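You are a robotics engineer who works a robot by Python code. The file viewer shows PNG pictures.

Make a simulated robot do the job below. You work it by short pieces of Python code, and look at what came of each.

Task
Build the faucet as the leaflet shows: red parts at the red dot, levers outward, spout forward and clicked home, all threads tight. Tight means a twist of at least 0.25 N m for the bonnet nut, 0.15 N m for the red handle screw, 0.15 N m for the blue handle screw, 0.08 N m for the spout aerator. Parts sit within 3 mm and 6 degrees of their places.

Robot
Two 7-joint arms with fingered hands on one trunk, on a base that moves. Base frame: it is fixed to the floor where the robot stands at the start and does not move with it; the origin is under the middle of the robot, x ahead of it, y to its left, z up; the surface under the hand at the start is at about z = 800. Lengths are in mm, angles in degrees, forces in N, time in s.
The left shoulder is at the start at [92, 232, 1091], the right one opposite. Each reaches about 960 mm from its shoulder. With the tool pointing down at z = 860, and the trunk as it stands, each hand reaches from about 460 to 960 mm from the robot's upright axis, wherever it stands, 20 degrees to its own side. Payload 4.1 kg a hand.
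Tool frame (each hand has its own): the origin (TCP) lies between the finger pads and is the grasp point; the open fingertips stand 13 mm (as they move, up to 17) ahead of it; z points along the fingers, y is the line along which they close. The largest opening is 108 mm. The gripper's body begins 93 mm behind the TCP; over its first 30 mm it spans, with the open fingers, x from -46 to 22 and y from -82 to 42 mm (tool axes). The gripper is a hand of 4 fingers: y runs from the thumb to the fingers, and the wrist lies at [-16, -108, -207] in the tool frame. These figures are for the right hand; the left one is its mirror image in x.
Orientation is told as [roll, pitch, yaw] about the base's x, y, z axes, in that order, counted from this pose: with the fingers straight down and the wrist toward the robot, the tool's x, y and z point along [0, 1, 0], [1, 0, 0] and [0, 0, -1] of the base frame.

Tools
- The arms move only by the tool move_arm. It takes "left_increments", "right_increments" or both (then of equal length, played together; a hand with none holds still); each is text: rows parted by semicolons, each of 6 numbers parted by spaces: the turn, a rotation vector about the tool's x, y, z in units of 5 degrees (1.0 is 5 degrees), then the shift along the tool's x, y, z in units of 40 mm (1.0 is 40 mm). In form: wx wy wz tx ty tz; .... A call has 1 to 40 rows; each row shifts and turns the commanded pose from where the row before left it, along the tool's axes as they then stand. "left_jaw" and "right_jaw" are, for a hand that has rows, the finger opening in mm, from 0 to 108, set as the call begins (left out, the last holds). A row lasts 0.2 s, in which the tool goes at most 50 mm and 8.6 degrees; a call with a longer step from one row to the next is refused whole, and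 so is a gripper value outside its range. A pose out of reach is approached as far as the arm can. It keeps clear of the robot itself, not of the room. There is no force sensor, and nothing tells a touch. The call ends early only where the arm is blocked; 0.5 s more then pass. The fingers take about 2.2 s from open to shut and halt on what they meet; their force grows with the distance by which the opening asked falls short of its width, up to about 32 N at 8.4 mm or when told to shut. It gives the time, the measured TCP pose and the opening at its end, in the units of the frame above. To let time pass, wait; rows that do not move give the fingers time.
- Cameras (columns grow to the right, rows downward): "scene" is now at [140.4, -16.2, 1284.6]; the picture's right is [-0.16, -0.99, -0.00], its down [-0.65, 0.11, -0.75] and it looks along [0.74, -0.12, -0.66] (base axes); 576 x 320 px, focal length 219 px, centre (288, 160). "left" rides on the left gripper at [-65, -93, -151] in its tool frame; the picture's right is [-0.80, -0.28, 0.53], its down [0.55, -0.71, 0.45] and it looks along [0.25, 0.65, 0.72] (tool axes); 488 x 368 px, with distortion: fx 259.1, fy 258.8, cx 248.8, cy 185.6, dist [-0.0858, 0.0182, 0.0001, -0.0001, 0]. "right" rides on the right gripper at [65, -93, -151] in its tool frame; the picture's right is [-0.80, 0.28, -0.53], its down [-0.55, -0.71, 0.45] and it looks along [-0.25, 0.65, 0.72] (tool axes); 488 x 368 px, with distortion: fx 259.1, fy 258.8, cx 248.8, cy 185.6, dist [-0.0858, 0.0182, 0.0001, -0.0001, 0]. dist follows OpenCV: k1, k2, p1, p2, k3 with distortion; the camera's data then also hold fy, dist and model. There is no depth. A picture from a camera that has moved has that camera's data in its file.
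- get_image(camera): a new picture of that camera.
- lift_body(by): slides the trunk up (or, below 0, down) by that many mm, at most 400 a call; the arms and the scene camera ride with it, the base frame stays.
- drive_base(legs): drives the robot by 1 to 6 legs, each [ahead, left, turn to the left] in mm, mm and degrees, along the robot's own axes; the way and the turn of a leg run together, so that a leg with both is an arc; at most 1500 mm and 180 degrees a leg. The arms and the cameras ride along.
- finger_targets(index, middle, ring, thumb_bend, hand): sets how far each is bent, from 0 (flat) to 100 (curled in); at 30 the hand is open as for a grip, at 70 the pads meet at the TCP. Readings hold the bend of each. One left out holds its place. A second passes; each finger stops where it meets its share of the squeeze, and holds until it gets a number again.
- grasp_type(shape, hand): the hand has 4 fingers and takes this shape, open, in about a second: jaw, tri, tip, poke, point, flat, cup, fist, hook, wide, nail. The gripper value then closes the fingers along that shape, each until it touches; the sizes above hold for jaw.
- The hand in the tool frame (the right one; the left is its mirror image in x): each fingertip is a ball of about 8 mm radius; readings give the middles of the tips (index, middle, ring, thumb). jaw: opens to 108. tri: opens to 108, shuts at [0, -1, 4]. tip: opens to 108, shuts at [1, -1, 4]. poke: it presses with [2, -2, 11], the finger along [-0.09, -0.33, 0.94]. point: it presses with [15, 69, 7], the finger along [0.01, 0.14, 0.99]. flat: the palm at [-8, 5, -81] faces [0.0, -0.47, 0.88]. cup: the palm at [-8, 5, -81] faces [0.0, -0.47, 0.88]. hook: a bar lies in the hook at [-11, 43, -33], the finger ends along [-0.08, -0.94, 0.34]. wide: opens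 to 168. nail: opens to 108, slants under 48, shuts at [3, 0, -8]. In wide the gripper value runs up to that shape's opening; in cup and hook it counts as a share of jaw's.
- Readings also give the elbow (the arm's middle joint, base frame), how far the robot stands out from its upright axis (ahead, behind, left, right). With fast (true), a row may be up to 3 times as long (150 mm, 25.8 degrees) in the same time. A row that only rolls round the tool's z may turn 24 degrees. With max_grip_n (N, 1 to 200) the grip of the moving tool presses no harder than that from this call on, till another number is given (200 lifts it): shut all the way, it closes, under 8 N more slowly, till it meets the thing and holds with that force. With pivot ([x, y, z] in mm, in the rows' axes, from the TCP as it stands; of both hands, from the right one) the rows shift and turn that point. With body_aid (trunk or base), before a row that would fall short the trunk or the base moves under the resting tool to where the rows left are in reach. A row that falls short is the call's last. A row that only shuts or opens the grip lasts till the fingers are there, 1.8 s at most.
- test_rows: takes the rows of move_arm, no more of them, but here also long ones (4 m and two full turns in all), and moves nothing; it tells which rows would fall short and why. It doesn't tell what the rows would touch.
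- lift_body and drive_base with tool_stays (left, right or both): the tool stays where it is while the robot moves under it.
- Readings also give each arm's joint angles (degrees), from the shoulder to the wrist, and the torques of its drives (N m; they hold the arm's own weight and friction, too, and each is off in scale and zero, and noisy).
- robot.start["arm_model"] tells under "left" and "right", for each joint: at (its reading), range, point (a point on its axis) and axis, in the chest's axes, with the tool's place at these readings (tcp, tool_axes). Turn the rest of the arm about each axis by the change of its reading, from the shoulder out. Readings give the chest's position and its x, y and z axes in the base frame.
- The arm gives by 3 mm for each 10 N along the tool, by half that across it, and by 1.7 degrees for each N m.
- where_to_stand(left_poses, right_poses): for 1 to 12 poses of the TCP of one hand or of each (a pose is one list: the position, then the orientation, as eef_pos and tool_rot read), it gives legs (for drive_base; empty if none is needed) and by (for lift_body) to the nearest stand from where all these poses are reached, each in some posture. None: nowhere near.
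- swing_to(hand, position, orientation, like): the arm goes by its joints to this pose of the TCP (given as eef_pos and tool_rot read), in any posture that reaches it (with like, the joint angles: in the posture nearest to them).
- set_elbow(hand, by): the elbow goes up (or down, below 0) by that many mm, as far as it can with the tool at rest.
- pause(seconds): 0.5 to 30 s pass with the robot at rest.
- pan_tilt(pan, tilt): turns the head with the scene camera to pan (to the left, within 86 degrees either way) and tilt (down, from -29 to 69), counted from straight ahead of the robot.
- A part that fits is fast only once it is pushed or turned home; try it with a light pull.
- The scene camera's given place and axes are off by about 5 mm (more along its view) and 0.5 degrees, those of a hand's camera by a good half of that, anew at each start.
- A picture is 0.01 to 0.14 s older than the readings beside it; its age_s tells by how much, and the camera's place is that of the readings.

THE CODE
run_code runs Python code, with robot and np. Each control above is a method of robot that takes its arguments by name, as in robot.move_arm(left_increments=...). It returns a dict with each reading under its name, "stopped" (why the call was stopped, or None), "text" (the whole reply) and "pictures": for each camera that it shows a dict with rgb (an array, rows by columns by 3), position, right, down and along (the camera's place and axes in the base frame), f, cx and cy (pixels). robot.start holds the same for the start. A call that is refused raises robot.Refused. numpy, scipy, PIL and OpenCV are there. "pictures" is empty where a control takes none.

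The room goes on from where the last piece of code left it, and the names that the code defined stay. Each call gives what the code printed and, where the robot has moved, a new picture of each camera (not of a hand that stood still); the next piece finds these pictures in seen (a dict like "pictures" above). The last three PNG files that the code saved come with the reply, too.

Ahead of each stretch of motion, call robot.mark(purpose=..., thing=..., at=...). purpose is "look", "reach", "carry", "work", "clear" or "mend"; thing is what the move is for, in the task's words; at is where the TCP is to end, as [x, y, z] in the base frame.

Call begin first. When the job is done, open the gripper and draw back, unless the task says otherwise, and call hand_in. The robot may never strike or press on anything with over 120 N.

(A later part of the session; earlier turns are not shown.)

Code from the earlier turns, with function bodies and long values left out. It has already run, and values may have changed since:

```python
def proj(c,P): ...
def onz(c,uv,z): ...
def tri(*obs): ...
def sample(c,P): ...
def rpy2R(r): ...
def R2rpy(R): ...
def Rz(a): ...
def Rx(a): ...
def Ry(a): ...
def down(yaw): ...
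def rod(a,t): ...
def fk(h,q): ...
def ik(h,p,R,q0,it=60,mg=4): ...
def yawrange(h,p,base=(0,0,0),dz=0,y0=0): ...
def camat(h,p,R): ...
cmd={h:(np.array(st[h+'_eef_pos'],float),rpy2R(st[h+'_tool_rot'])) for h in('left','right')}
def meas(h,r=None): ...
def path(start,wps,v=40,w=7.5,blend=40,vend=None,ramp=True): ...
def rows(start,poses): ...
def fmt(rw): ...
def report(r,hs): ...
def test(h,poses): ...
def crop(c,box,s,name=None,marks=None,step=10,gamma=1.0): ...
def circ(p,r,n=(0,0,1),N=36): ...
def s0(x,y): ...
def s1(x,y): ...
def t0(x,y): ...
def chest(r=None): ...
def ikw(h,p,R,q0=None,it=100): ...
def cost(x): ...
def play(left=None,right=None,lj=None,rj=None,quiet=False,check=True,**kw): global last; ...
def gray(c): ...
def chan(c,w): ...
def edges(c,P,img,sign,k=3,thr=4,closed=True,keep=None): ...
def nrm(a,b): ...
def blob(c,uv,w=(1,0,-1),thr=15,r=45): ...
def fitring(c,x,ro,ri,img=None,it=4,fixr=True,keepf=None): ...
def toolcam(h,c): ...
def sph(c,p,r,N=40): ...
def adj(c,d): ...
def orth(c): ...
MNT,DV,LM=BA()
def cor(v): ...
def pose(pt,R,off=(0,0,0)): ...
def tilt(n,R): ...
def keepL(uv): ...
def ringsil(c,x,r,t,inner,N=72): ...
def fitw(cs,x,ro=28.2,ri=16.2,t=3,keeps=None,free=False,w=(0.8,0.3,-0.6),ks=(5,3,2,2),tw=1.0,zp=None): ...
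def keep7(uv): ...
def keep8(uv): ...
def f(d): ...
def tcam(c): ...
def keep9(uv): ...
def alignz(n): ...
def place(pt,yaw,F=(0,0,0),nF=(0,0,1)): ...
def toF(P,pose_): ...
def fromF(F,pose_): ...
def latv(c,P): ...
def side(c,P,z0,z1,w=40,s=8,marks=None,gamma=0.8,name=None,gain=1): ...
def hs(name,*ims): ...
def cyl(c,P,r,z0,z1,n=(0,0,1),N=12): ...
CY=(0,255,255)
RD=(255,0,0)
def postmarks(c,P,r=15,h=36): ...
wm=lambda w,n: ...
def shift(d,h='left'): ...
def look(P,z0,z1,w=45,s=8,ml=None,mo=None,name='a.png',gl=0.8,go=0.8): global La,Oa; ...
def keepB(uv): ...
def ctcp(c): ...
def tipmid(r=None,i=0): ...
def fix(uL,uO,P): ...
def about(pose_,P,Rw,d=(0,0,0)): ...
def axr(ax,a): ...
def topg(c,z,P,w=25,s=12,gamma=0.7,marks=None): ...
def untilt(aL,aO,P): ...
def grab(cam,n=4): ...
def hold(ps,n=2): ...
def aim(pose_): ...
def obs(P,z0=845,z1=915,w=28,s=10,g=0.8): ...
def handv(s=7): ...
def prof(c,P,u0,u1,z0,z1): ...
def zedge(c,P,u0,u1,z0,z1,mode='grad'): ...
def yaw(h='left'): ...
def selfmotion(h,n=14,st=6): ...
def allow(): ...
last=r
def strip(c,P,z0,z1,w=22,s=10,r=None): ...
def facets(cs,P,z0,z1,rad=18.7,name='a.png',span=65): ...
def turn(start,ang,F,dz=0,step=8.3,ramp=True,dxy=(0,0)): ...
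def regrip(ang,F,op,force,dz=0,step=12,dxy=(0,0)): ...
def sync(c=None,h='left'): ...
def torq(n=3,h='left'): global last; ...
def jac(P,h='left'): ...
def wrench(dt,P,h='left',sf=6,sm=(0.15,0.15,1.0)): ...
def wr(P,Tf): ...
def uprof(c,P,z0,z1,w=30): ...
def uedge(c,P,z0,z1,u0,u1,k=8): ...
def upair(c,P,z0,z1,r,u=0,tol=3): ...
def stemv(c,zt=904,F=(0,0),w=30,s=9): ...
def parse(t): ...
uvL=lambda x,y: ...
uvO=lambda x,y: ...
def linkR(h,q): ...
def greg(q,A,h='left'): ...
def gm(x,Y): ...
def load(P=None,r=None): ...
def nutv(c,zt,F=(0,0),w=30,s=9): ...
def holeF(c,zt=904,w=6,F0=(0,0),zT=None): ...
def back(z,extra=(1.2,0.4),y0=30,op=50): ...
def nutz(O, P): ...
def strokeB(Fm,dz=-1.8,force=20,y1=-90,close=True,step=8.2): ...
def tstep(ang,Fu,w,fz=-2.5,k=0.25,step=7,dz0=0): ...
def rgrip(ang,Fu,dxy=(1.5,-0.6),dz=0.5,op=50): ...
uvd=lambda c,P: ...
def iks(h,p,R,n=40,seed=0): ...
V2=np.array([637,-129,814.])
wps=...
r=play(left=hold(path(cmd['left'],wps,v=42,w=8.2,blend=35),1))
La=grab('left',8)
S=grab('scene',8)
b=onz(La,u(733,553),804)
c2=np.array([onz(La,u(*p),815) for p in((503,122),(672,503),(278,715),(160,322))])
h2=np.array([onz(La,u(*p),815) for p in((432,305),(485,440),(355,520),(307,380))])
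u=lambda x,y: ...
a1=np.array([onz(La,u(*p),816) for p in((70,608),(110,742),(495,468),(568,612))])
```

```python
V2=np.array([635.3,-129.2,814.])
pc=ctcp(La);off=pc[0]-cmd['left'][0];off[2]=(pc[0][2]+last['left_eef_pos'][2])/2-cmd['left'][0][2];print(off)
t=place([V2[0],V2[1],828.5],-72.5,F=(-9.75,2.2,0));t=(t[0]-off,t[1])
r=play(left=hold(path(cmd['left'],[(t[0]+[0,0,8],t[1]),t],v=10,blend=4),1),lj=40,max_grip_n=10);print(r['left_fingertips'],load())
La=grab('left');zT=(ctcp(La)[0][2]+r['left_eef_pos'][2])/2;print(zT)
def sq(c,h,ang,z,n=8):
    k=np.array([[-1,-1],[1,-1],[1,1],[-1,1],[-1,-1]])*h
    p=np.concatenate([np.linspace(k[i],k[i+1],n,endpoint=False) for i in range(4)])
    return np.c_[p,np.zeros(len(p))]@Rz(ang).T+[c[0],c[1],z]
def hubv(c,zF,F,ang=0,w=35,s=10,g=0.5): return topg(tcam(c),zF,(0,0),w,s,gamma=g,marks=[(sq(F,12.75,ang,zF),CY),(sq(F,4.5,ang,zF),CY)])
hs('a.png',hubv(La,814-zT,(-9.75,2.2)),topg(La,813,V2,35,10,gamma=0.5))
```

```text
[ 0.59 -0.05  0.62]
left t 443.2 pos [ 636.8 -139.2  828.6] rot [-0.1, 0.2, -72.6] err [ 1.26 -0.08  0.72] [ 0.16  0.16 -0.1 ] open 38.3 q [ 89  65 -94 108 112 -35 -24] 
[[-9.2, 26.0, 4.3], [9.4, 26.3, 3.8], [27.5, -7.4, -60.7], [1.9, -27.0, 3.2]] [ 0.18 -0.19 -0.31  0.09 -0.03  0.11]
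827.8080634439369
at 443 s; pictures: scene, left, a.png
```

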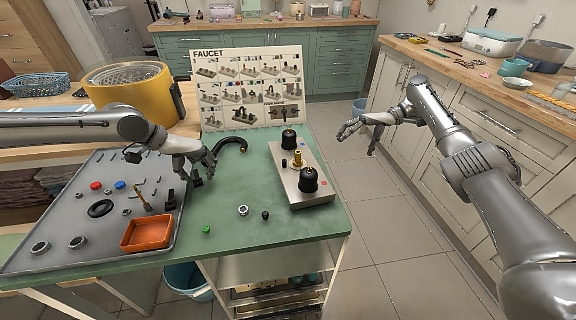

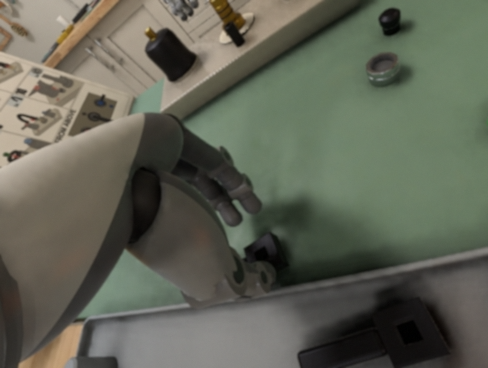

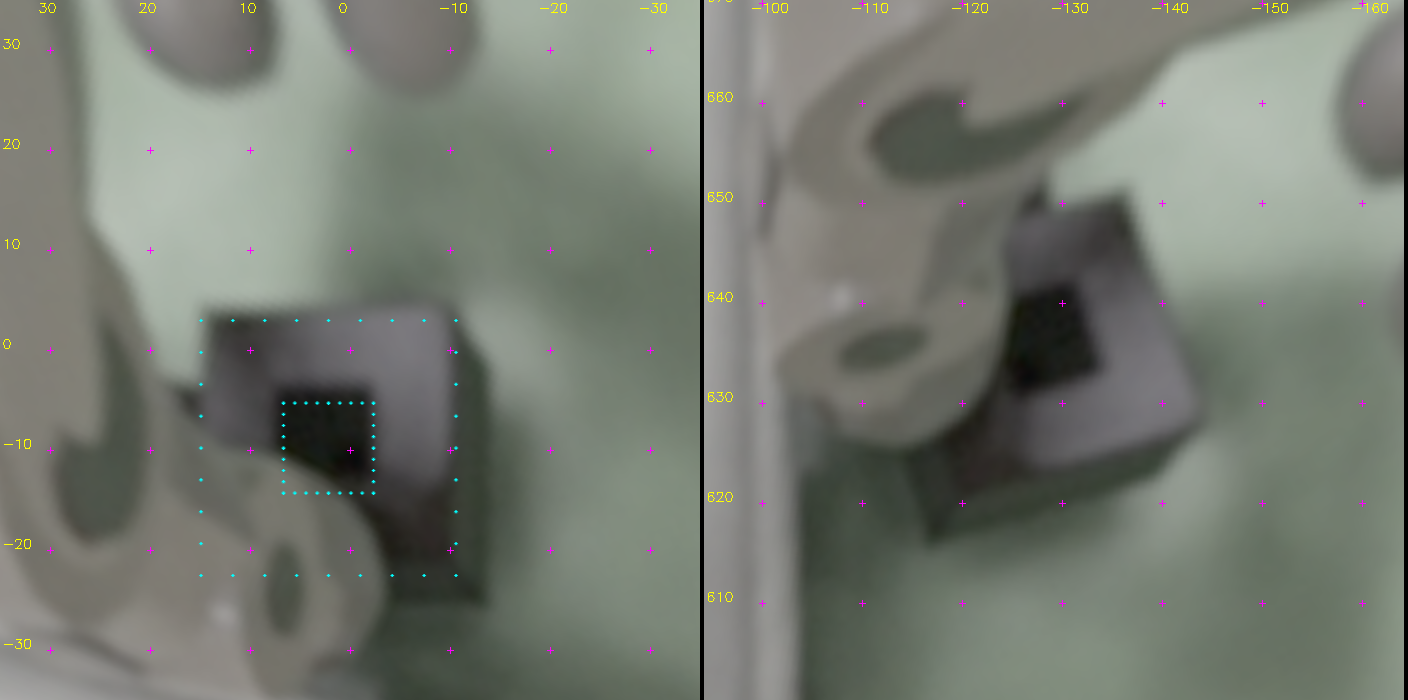

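```python
robot.mark(purpose='work',thing='lever for the blue side: nudge it away from the tray rim',at=[640,-151,821])
e=Rz(-72.5)@[1,0,0]
wps=[shift([0,0,-4.7]),shift(e*5+[0,0,-7]),shift(e*12.5+[0,0,-7.3])]
r=play(left=hold(path(cmd['left'],wps,v=3.5,blend=1),1));print(r['left_fingertips'],load())
La=grab('left');zT=(ctcp(La)[0][2]+r['left_eef_pos'][2])/2;print(zT)
hs('a.png',hubv(La,814-zT,(-8.2,2.2)),topg(La,813,V2+[0,-8,0],35,10,gamma=0.5))
S=grab('scene',6);hs('b.png',crop(S,(175,150,235,200),10,gamma=0.6))
```

```text
left t 445.2 pos [ 640.2 -148.8  818.3] rot [-0.1, 0.2, -72.6] err [ 0.9   2.24 -2.28] [ 0.16  0.16 -0.1 ] open 40.3 q [ 89  63 -96 107 110 -34 -22] 
[[-8.7, 27.2, 4.3], [9.4, 26.7, 4.9], [26.8, -7.0, -58.9], [3.0, -29.1, 2.8]] [-0.19  0.39  1.03  0.03  0.04  0.03]
818.9644297206596
at 445 s; pictures: scene, left, a.png, b.png
```

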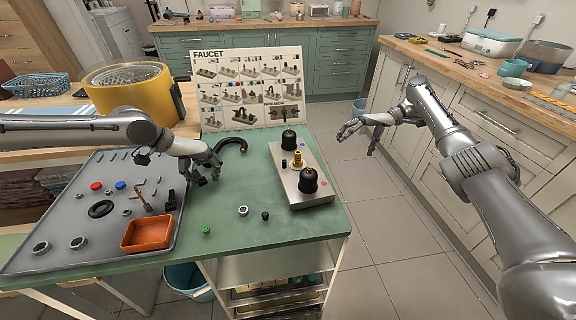

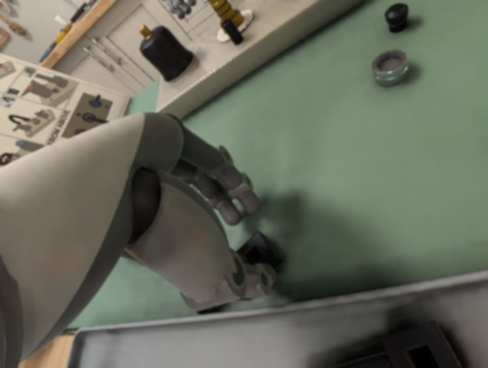

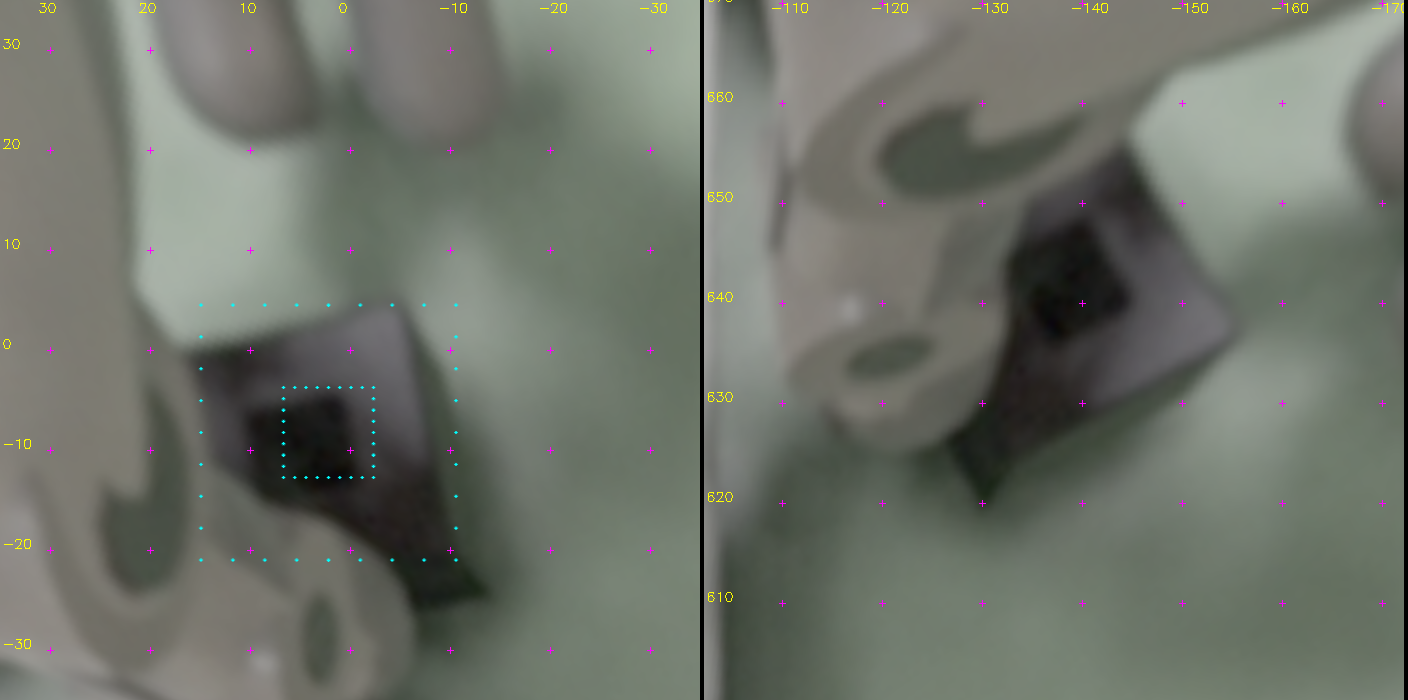

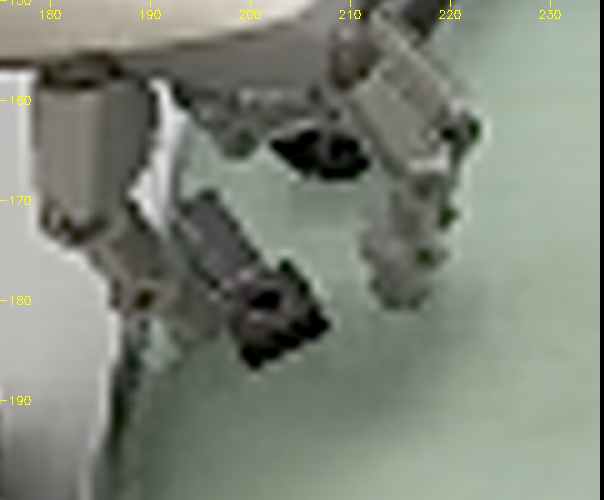

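```python
robot.mark(purpose='reach',thing='lever for the blue side',at=[642,-140,816])
W=fromF([-9.5,4.8,0],cmd['left'])
t=place([W[0],W[1],cmd['left'][0][2]-2.8],-60.3,F=(-0.6,0.8,0))
mid=place([W[0],W[1],cmd['left'][0][2]-0.5],-64,F=(-3,2,0))
r=play(left=hold(path(cmd['left'],[mid,t],v=3.5,w=4,blend=2),1),lj=36);print(r['left_fingertips'],load())
La=grab('left');zT=(ctcp(La)[0][2]+r['left_eef_pos'][2])/2;print(zT)
hs('a.png',hubv(La,814-zT,(-0.6,0.8)))
```

```text
left t 446.7 pos [ 642.9 -141.   818. ] rot [-0.4, 0.1, -60.6] err [2.28 0.45 0.22] [-0.11  0.4  -0.3 ] open 35.4 q [  94   65 -106  112   96  -25    1] 
[[-9.7, 25.9, 4.4], [10.3, 25.9, 3.9], [27.5, -7.1, -59.5], [2.4, -26.2, 3.2]] [-0.42  0.24  0.57  0.04 -0.08  0.03]
818.2931498558951
at 447 s; pictures: scene, left, a.png
```

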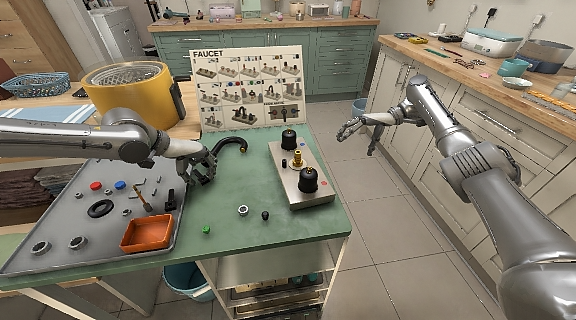

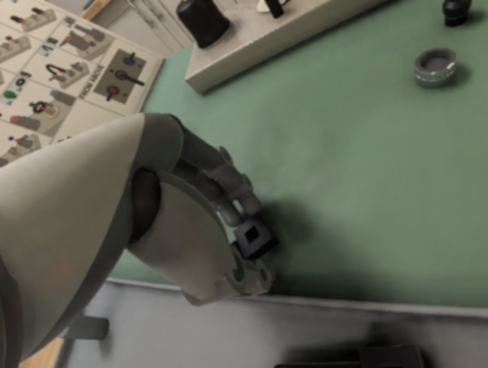

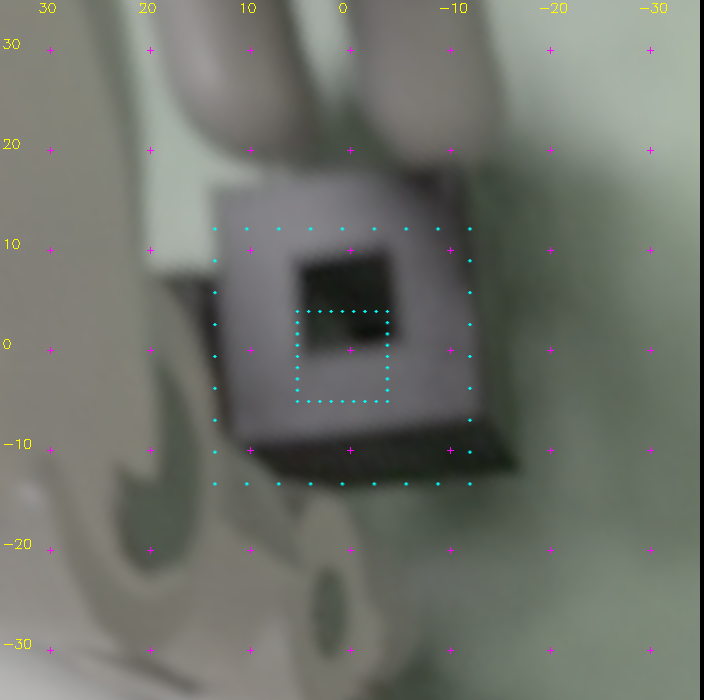

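```python
W=fromF([4.8,0.3,0],cmd['left']);z=cmd['left'][0][2]
t=place([W[0],W[1],z-2.6],-55.5,F=(-0.3,0.8,0))
r=play(left=hold(path(cmd['left'],[(t[0]+[0,0,2.2],t[1]),t],v=2.5,w=3,blend=1),1));print(r['left_fingertips'],load())
La=grab('left');zT=(ctcp(La)[0][2]+r['left_eef_pos'][2])/2;print(zT)
hs('a.png',hubv(La,814-zT,(-0.3,0.8)))
```

```text
left t 448.0 pos [ 643.3 -144.9  815. ] rot [-0.3, -0.1, -56.1] err [ 0.53  1.27 -0.18] [-0.25  0.19 -0.6 ] open 35.4 q [  96   64 -110  113   84  -22   16] 
[[-9.7, 25.9, 4.4], [10.3, 25.9, 3.9], [27.5, -7.1, -59.5], [2.4, -26.2, 3.2]] [ 0.57  0.49  0.11 -0.04  0.04  0.02]
814.3554379958388
at 448 s; pictures: scene, left, a.png
```

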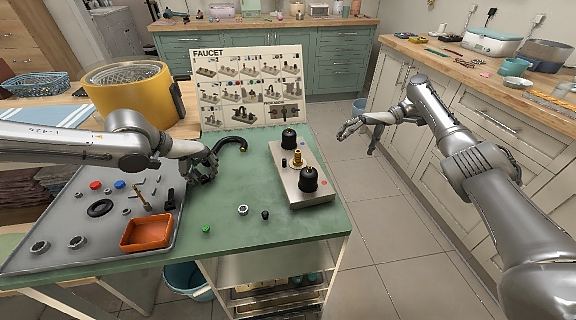

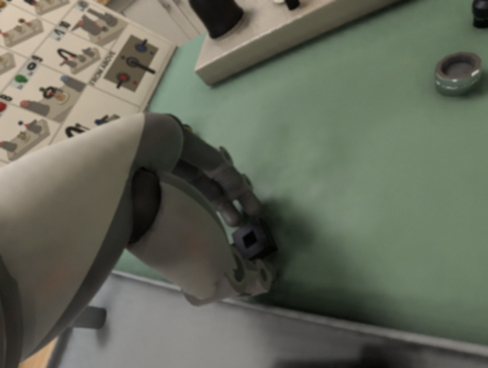

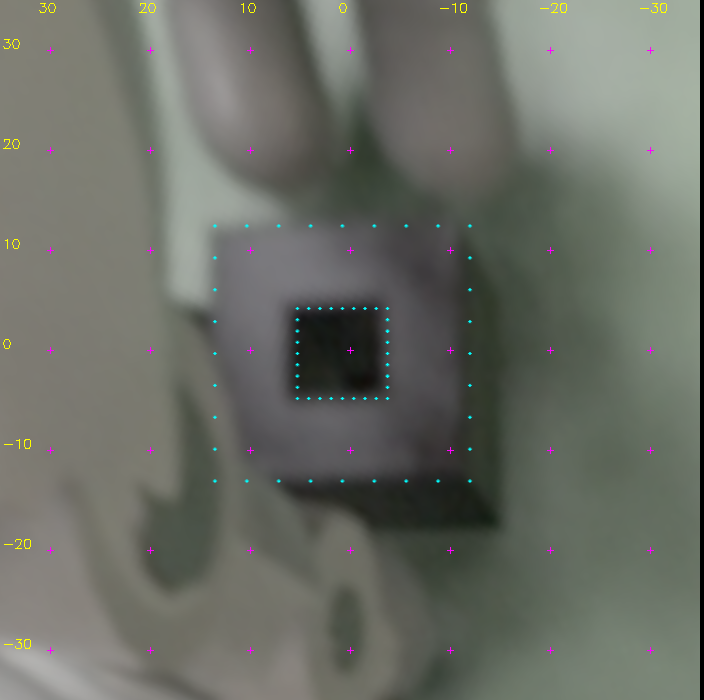

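```python
for i in range(3):
    r=play(left=hold([shift([0,0,-1.3])],1));w=load();print(w,r['left_fingertips'])
    if w[2]<-1.0:break
r=play(left=[cmd['left']],lj=0,max_grip_n=10);print(r['left_fingertips'],load())
La=grab('left');zT=(ctcp(La)[0][2]+r['left_eef_pos'][2])/2;print(zT)
S=grab('scene',6)
hs('a.png',hubv(La,814-zT,(-0.3,0.8)),crop(S,(175,150,235,200),10,gamma=0.6))
```

```text
left t 448.6 pos [ 643.3 -145.   813.8] rot [-0.3, -0.1, -56.1] err [ 0.53  1.17 -0.08] [-0.25  0.19 -0.6 ] open 35.4 q [  96   64 -110  113   84  -22   16] 
[-0.22  0.93  0.16 -0.2   0.04 -0.03] [[-9.7, 25.9, 4.4], [10.3, 25.9, 3.9], [27.5, -7.1, -59.5], [2.4, -26.2, 3.2]]
left t 449.0 pos [ 643.5 -145.   813.7] rot [-0.3, 0.0, -56.1] err [0.73 1.17 1.12] [-0.17  0.25 -0.6 ] open 35.5 q [  96   64 -110  113   84  -22   16] 
[-0.96  0.11 -0.41  0.04  0.06 -0.04] [[-9.7, 25.9, 4.4], [10.3, 25.9, 3.9], [27.5, -7.1, -59.5], [2.4, -26.2, 3.2]]
left t 449.9 pos [ 643.6 -147.6  813.3] rot [-0.2, -0.1, -56.1] err [ 0.83 -1.43  2.02] [-0.2   0.11 -0.6 ] open 38.7 q [  95   64 -110  113   84  -22   16] 
[-0.32  1.27 -3.92 -0.19 -0.08  0.07] [[-9.7, 25.9, 4.4], [10.2, 24.7, 4.1], [27.5, -7.1, -59.5], [2.2, -27.1, 2.0]]
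left t 450.6 pos [ 645.4 -145.7  812.2] rot [-0.3, -0.2, -56.1] err [2.63 0.47 0.92] [-0.33  0.14 -0.6 ] open 31.1 q [  95   64 -110  113   84  -22   16] 
[[-9.9, 21.8, 3.5], [9.7, 19.6, 2.8], [26.9, -6.8, -65.2], [0.1, -17.7, 0.1]] [-0.98  0.97 -3.91 -0.15 -0.11 -0.05]
812.2214604137629
at 451 s; pictures: scene, left, a.png
```

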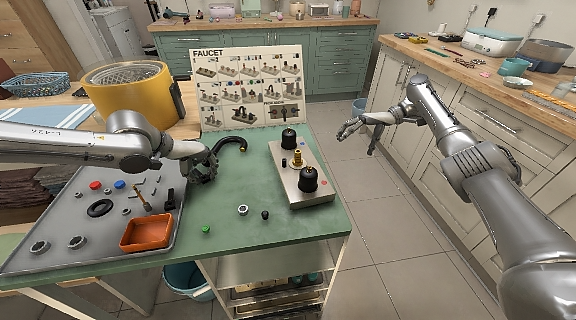

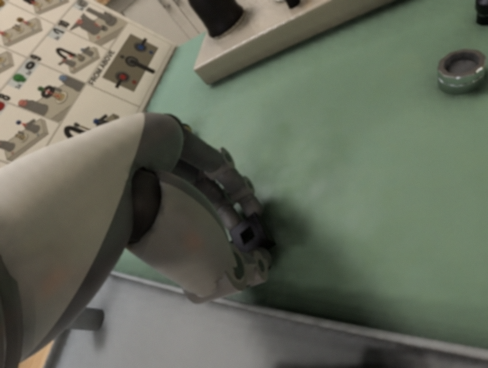

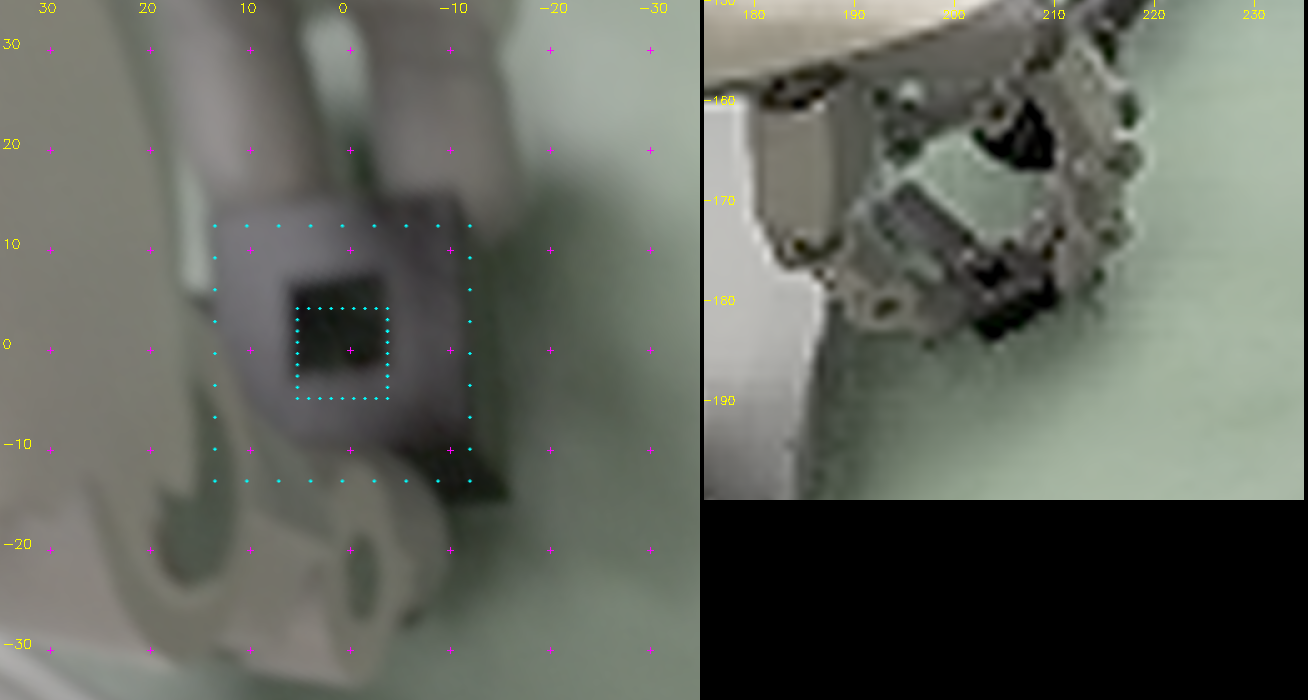

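```python
robot.mark(purpose='carry',thing='lever for the blue side',at=[733,-422,900])
r=play(left=hold(path(cmd['left'],[shift([0,0,30])],v=8),1));print(r['left_fingertips'],load())
La=grab('left');S=grab('scene',6);Oa=grab('right')
hs('a.png',hubv(La,0,(2,1)),crop(S,(175,140,235,200),10,gamma=0.6))
```

```text
left t 452.5 pos [ 644.3 -144.3  840.1] rot [-0.3, -0.1, -56.1] err [ 1.53  1.87 -1.18] [-0.25  0.19 -0.6 ] open 28.1 q [  98   65 -108  114   90  -25   12] 
[[-9.4, 19.4, 3.6], [9.1, 19.0, 2.3], [26.8, -4.8, -71.0], [0.9, -18.0, 2.1]] [ 0.02 -0.22  0.41  0.02  0.06  0.01]
at 452 s; pictures: scene, left, a.png
```

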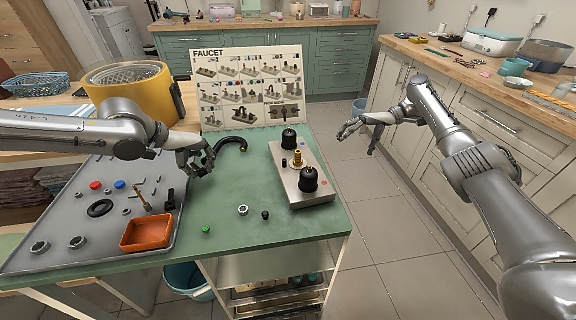

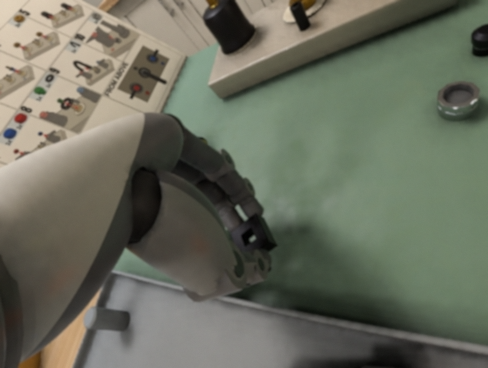

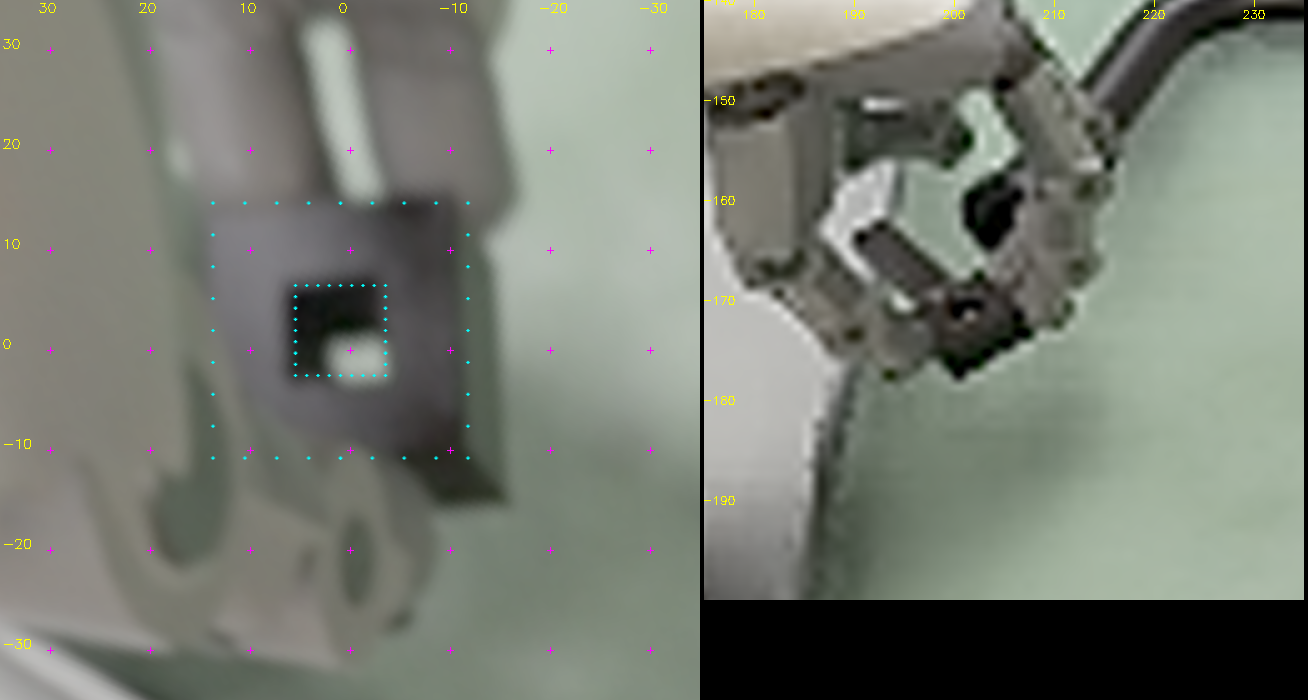

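```python
Fl=np.array([1.8,1.4,0]);al=92.0
sync(La)
PB=np.array([732.8,-422.0,869.5])
tgt=place([PB[0]+2,PB[1],944],6.0-al,F=Fl)
wps=[(cmd['left'][0]+[5,-15,100],down(-60)),(tgt[0]+[-10,40,12],down(-82)),tgt]
r=play(left=hold(path(cmd['left'],wps,v=36,w=7,blend=45),1));print(r['left_elbow'],load(),r['left_fingertips'],allow())
La=grab('left',8);Oa=grab('right',8)
hs('a.png',side(La,PB,850,960,36,8,None,0.55),side(Oa,PB+[20,2,0],850,960,55,7,None,0.7))
zT=(ctcp(La)[0][2]+r['left_eef_pos'][2])/2
hs('b.png',hubv(La,0,Fl,2,w=25,s=12),topg(La,904,PB,22,14,gamma=0.55,marks=[(sq(PB,4.5,6,904),CY),(circ([PB[0],PB[1],891.5],7),RD)]))
```

```text
left t 456.5 pos [ 731.9 -419.1  946.7] rot [-0.2, 0.0, -86.5] err [-1.38  1.2   2.7 ] [-0.01  0.2  -0.5 ] open 27.6 q [ 99  22 -77  56 122 -62 -37] 
[469.9, -89.8, 1158.3] [ 0.18 -0.32  0.38  0.03  0.06 -0.07] [[-9.3, 20.6, 4.2], [10.2, 19.2, 2.6], [26.8, -4.8, -71.0], [0.9, -18.0, 2.1]] ["left joints allow a turn about the tool's z of: [10.0, -90.0]"]
at 457 s; pictures: scene, left, a.png, b.png
```

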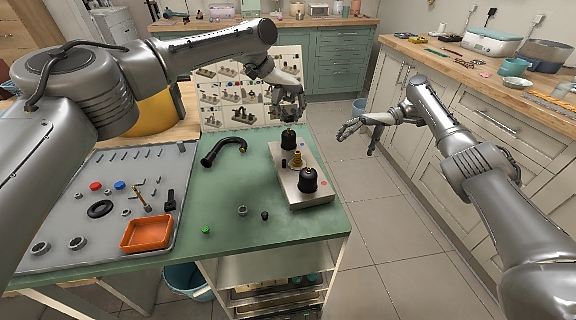

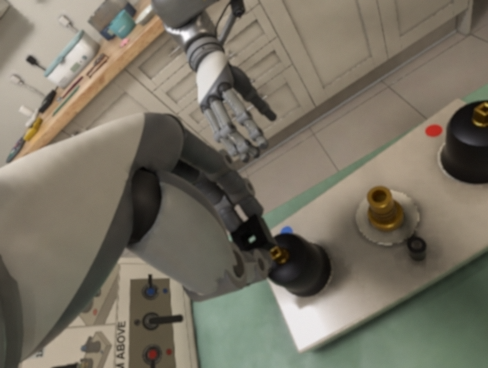

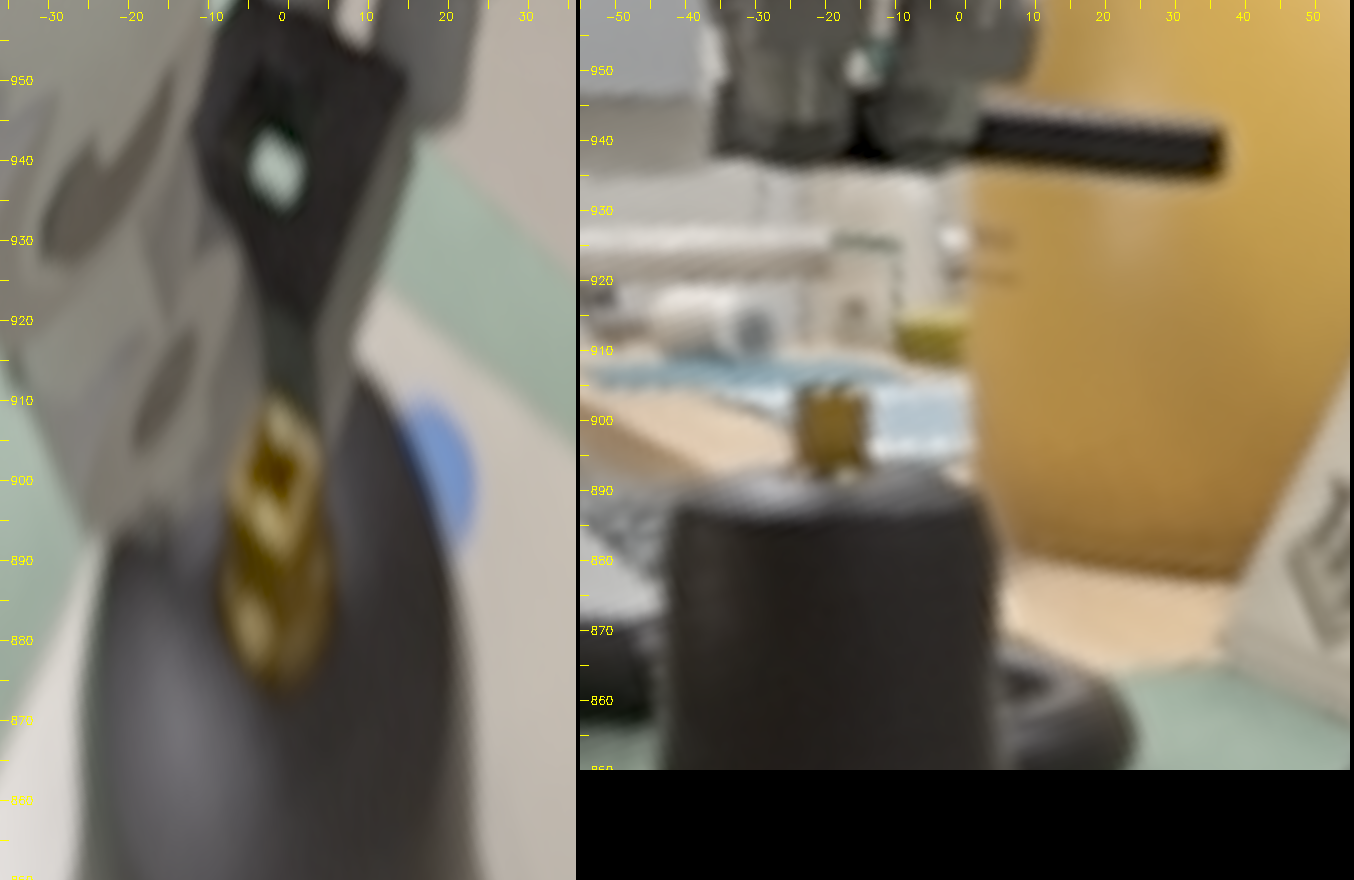

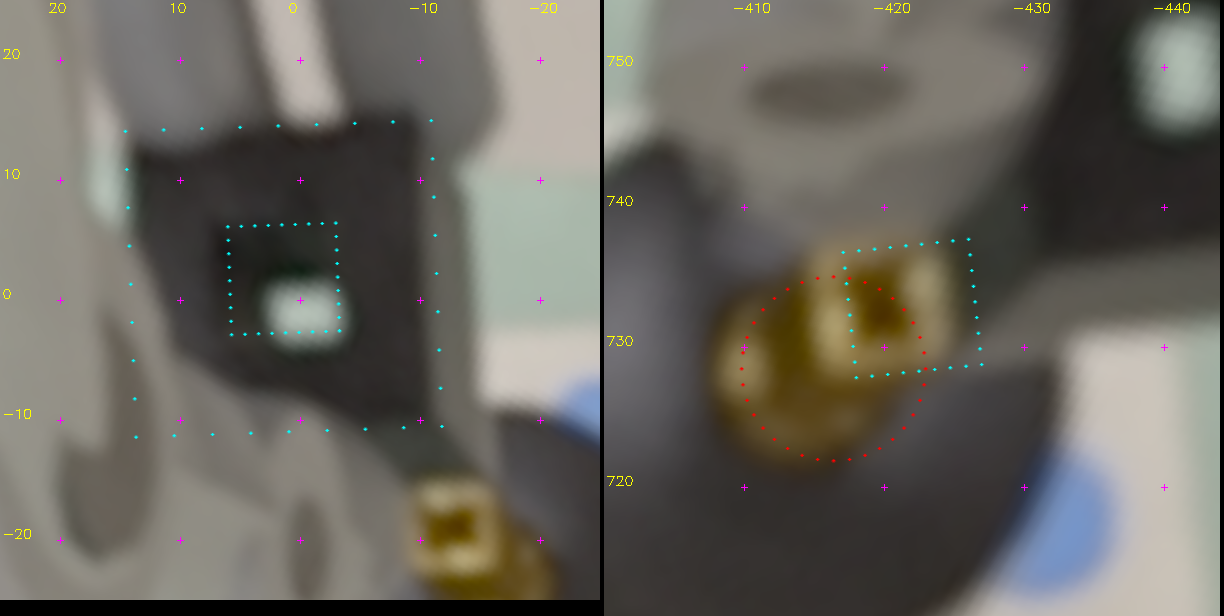

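```python
def boxe(x0,x1,y0,y1,z0,z1,n=6):
    C=np.array([[x,y,z] for x in(x0,x1) for y in(y0,y1) for z in(z0,z1)]);E=[]
    for i in range(8):
        for j in range(i):
            if (C[i]!=C[j]).sum()==1:E.append(np.linspace(C[i],C[j],max(2,int(np.linalg.norm(C[i]-C[j])/2.5)+1)))
    return np.concatenate(E)
def lever(H,yw,sag=0,roll=0):
    M=np.r_[boxe(-12.75,12.75,-12.75,12.75,-5,5),boxe(12.75,60,-6.25,6.25,-4,4),boxe(-4.6,4.6,-4.6,4.6,-5,5)]
    return M@(Rz(yw)@Ry(sag)@Rx(roll)).T+H
pc=ctcp(La);H=fromF([1.8,1.4,-5],pc);print(H,pc[0])
print(tri((La,proj(La,np.array([732.3,-419.9,904]))),(Oa,proj(Oa,PB+[0,0,34.5]))))
print('O stem',upair(Oa,PB,896,902,5,0,2))
M=lever(H,5.5,3.4)
hs('a.png',side(Oa,PB,895,960,65,9,[(M,CY)],0.7))
hs('b.png',crop(La,(225,210,290,275),12,marks=[(M,CY)],gamma=0.45,step=5))
```

```text
[ 732.76 -419.89  940.86] [ 731.28 -418.19  945.87]
(array([ 732.85, -420.2 ,  903.69]), [0.5, 0.3])
O stem (-5.4, 5.3, -0.05)
at 457 s; pictures: a.png, b.png
```

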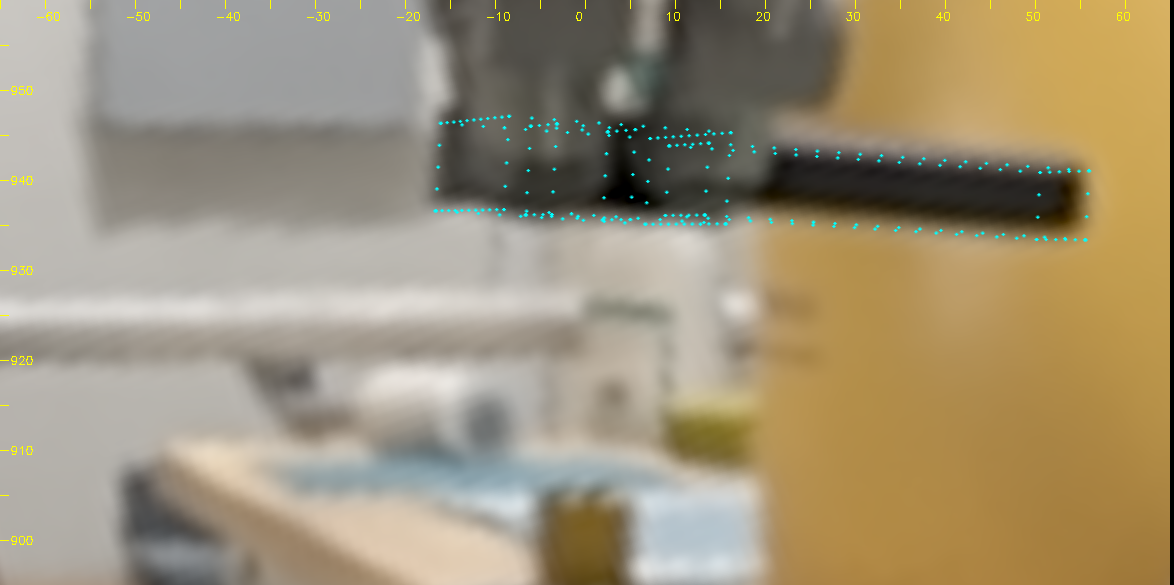

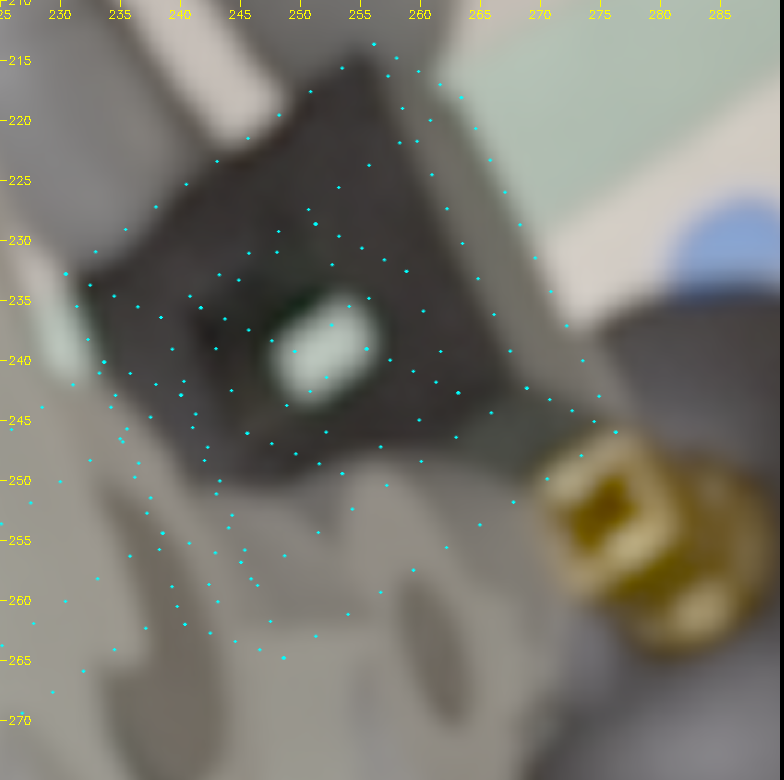

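```python
PBs=np.array([732.85,-420.2,904])
Hc=fromF([1.8,1.4,-5],cmd['left'])
Rw=Rz(6)@Ry(-3.4)@Rz(-5.5)
t=about(cmd['left'],Hc,Rw,[0.6,-0.3,-28.5])
r=play(left=hold(path(cmd['left'],[(t[0]+[0,0,8],t[1]),t],v=9,w=2,blend=3),1));print(load(),r['left_fingertips'])
La=grab('left',8);Oa=grab('right',8)
pc=ctcp(La);H=fromF([1.8,1.4,-5],pc);print(H)
M=lever(H,6,0)
hs('a.png',side(Oa,PB,875,935,65,9,[(M,CY)],0.7))
hs('b.png',side(La,PB,850,935,30,9,None,0.5),crop(La,(225,210,300,285),10,gamma=0.45,step=5))
```

```text
left t 458.4 pos [ 731.5 -420.4  917.6] rot [3.2, -0.1, -86.0] err [-2.07  0.25  2.19] [-0.2   0.18 -0.5 ] open 27.6 q [ 98  24 -81  63 119 -54 -35] 
[-0.68  0.6   1.96  0.03 -0.03  0.04] [[-9.3, 20.6, 4.2], [10.2, 19.2, 2.6], [26.8, -4.8, -71.0], [0.9, -18.0, 2.1]]
[ 733.97 -422.2   910.72]
at 458 s; pictures: scene, left, a.png, b.png
```

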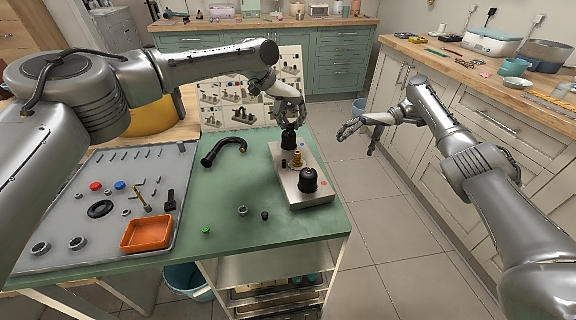

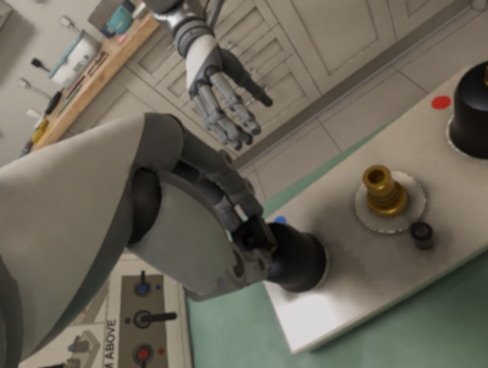

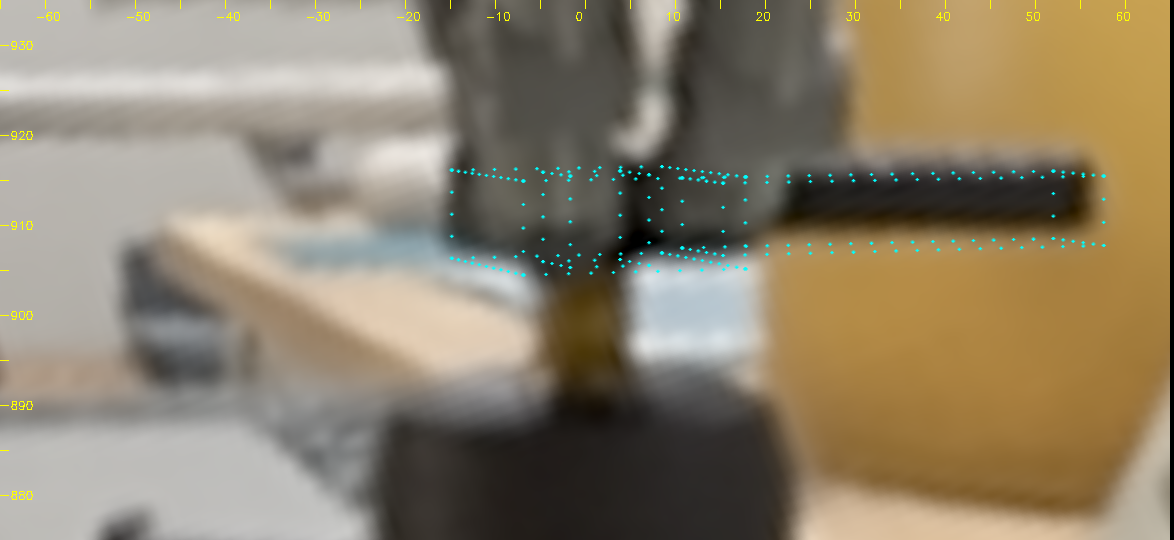

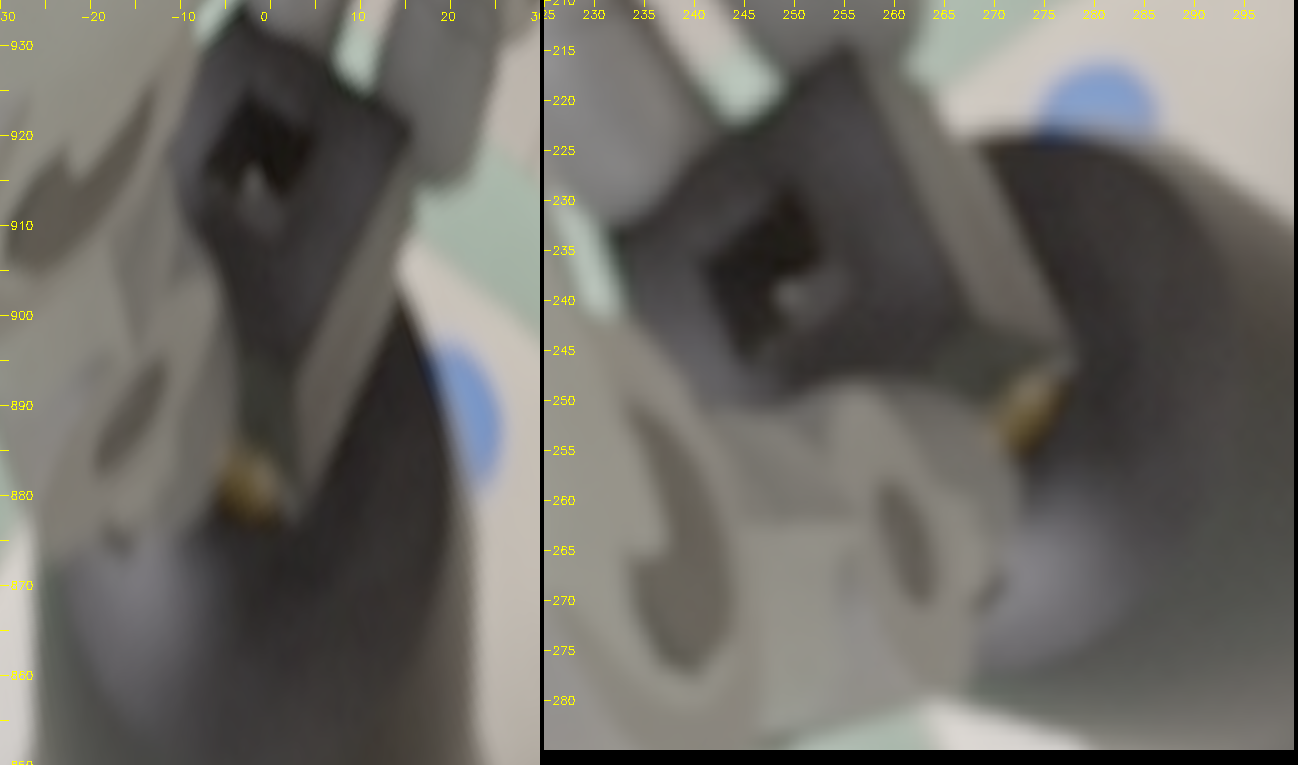

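```python
d=fix(0.3,0.1,PB);print(d)
r=play(left=hold(path(cmd['left'],[shift(d+[0,0,-7])],v=2,ramp=False),1));print(load(),r['left_fingertips'])
La=grab('left',8);Oa=grab('right',8)
M=lever([PB[0],PB[1],906],6,0)
hs('a.png',side(Oa,PB,875,935,65,9,[(M,CY)],0.7))
hs('b.png',side(La,PB,850,935,30,9,None,0.5),crop(La,(225,210,300,285),10,gamma=0.45,step=5))
```

```text
[0.   0.45 0.  ]
left t 459.9 pos [ 732.2 -420.3  910.3] rot [3.2, -0.1, -86.0] err [-1.38 -0.1   1.89] [-0.2   0.18 -0.5 ] open 23.3 q [ 98  24 -81  63 119 -53 -35] 
[ 0.1   0.45  0.27  0.02  0.03 -0.07] [[-10.7, 20.5, 3.6], [9.9, 18.7, 4.7], [26.8, -4.8, -71.0], [1.0, -18.1, 3.6]]
at 460 s; pictures: scene, left, a.png, b.png
```

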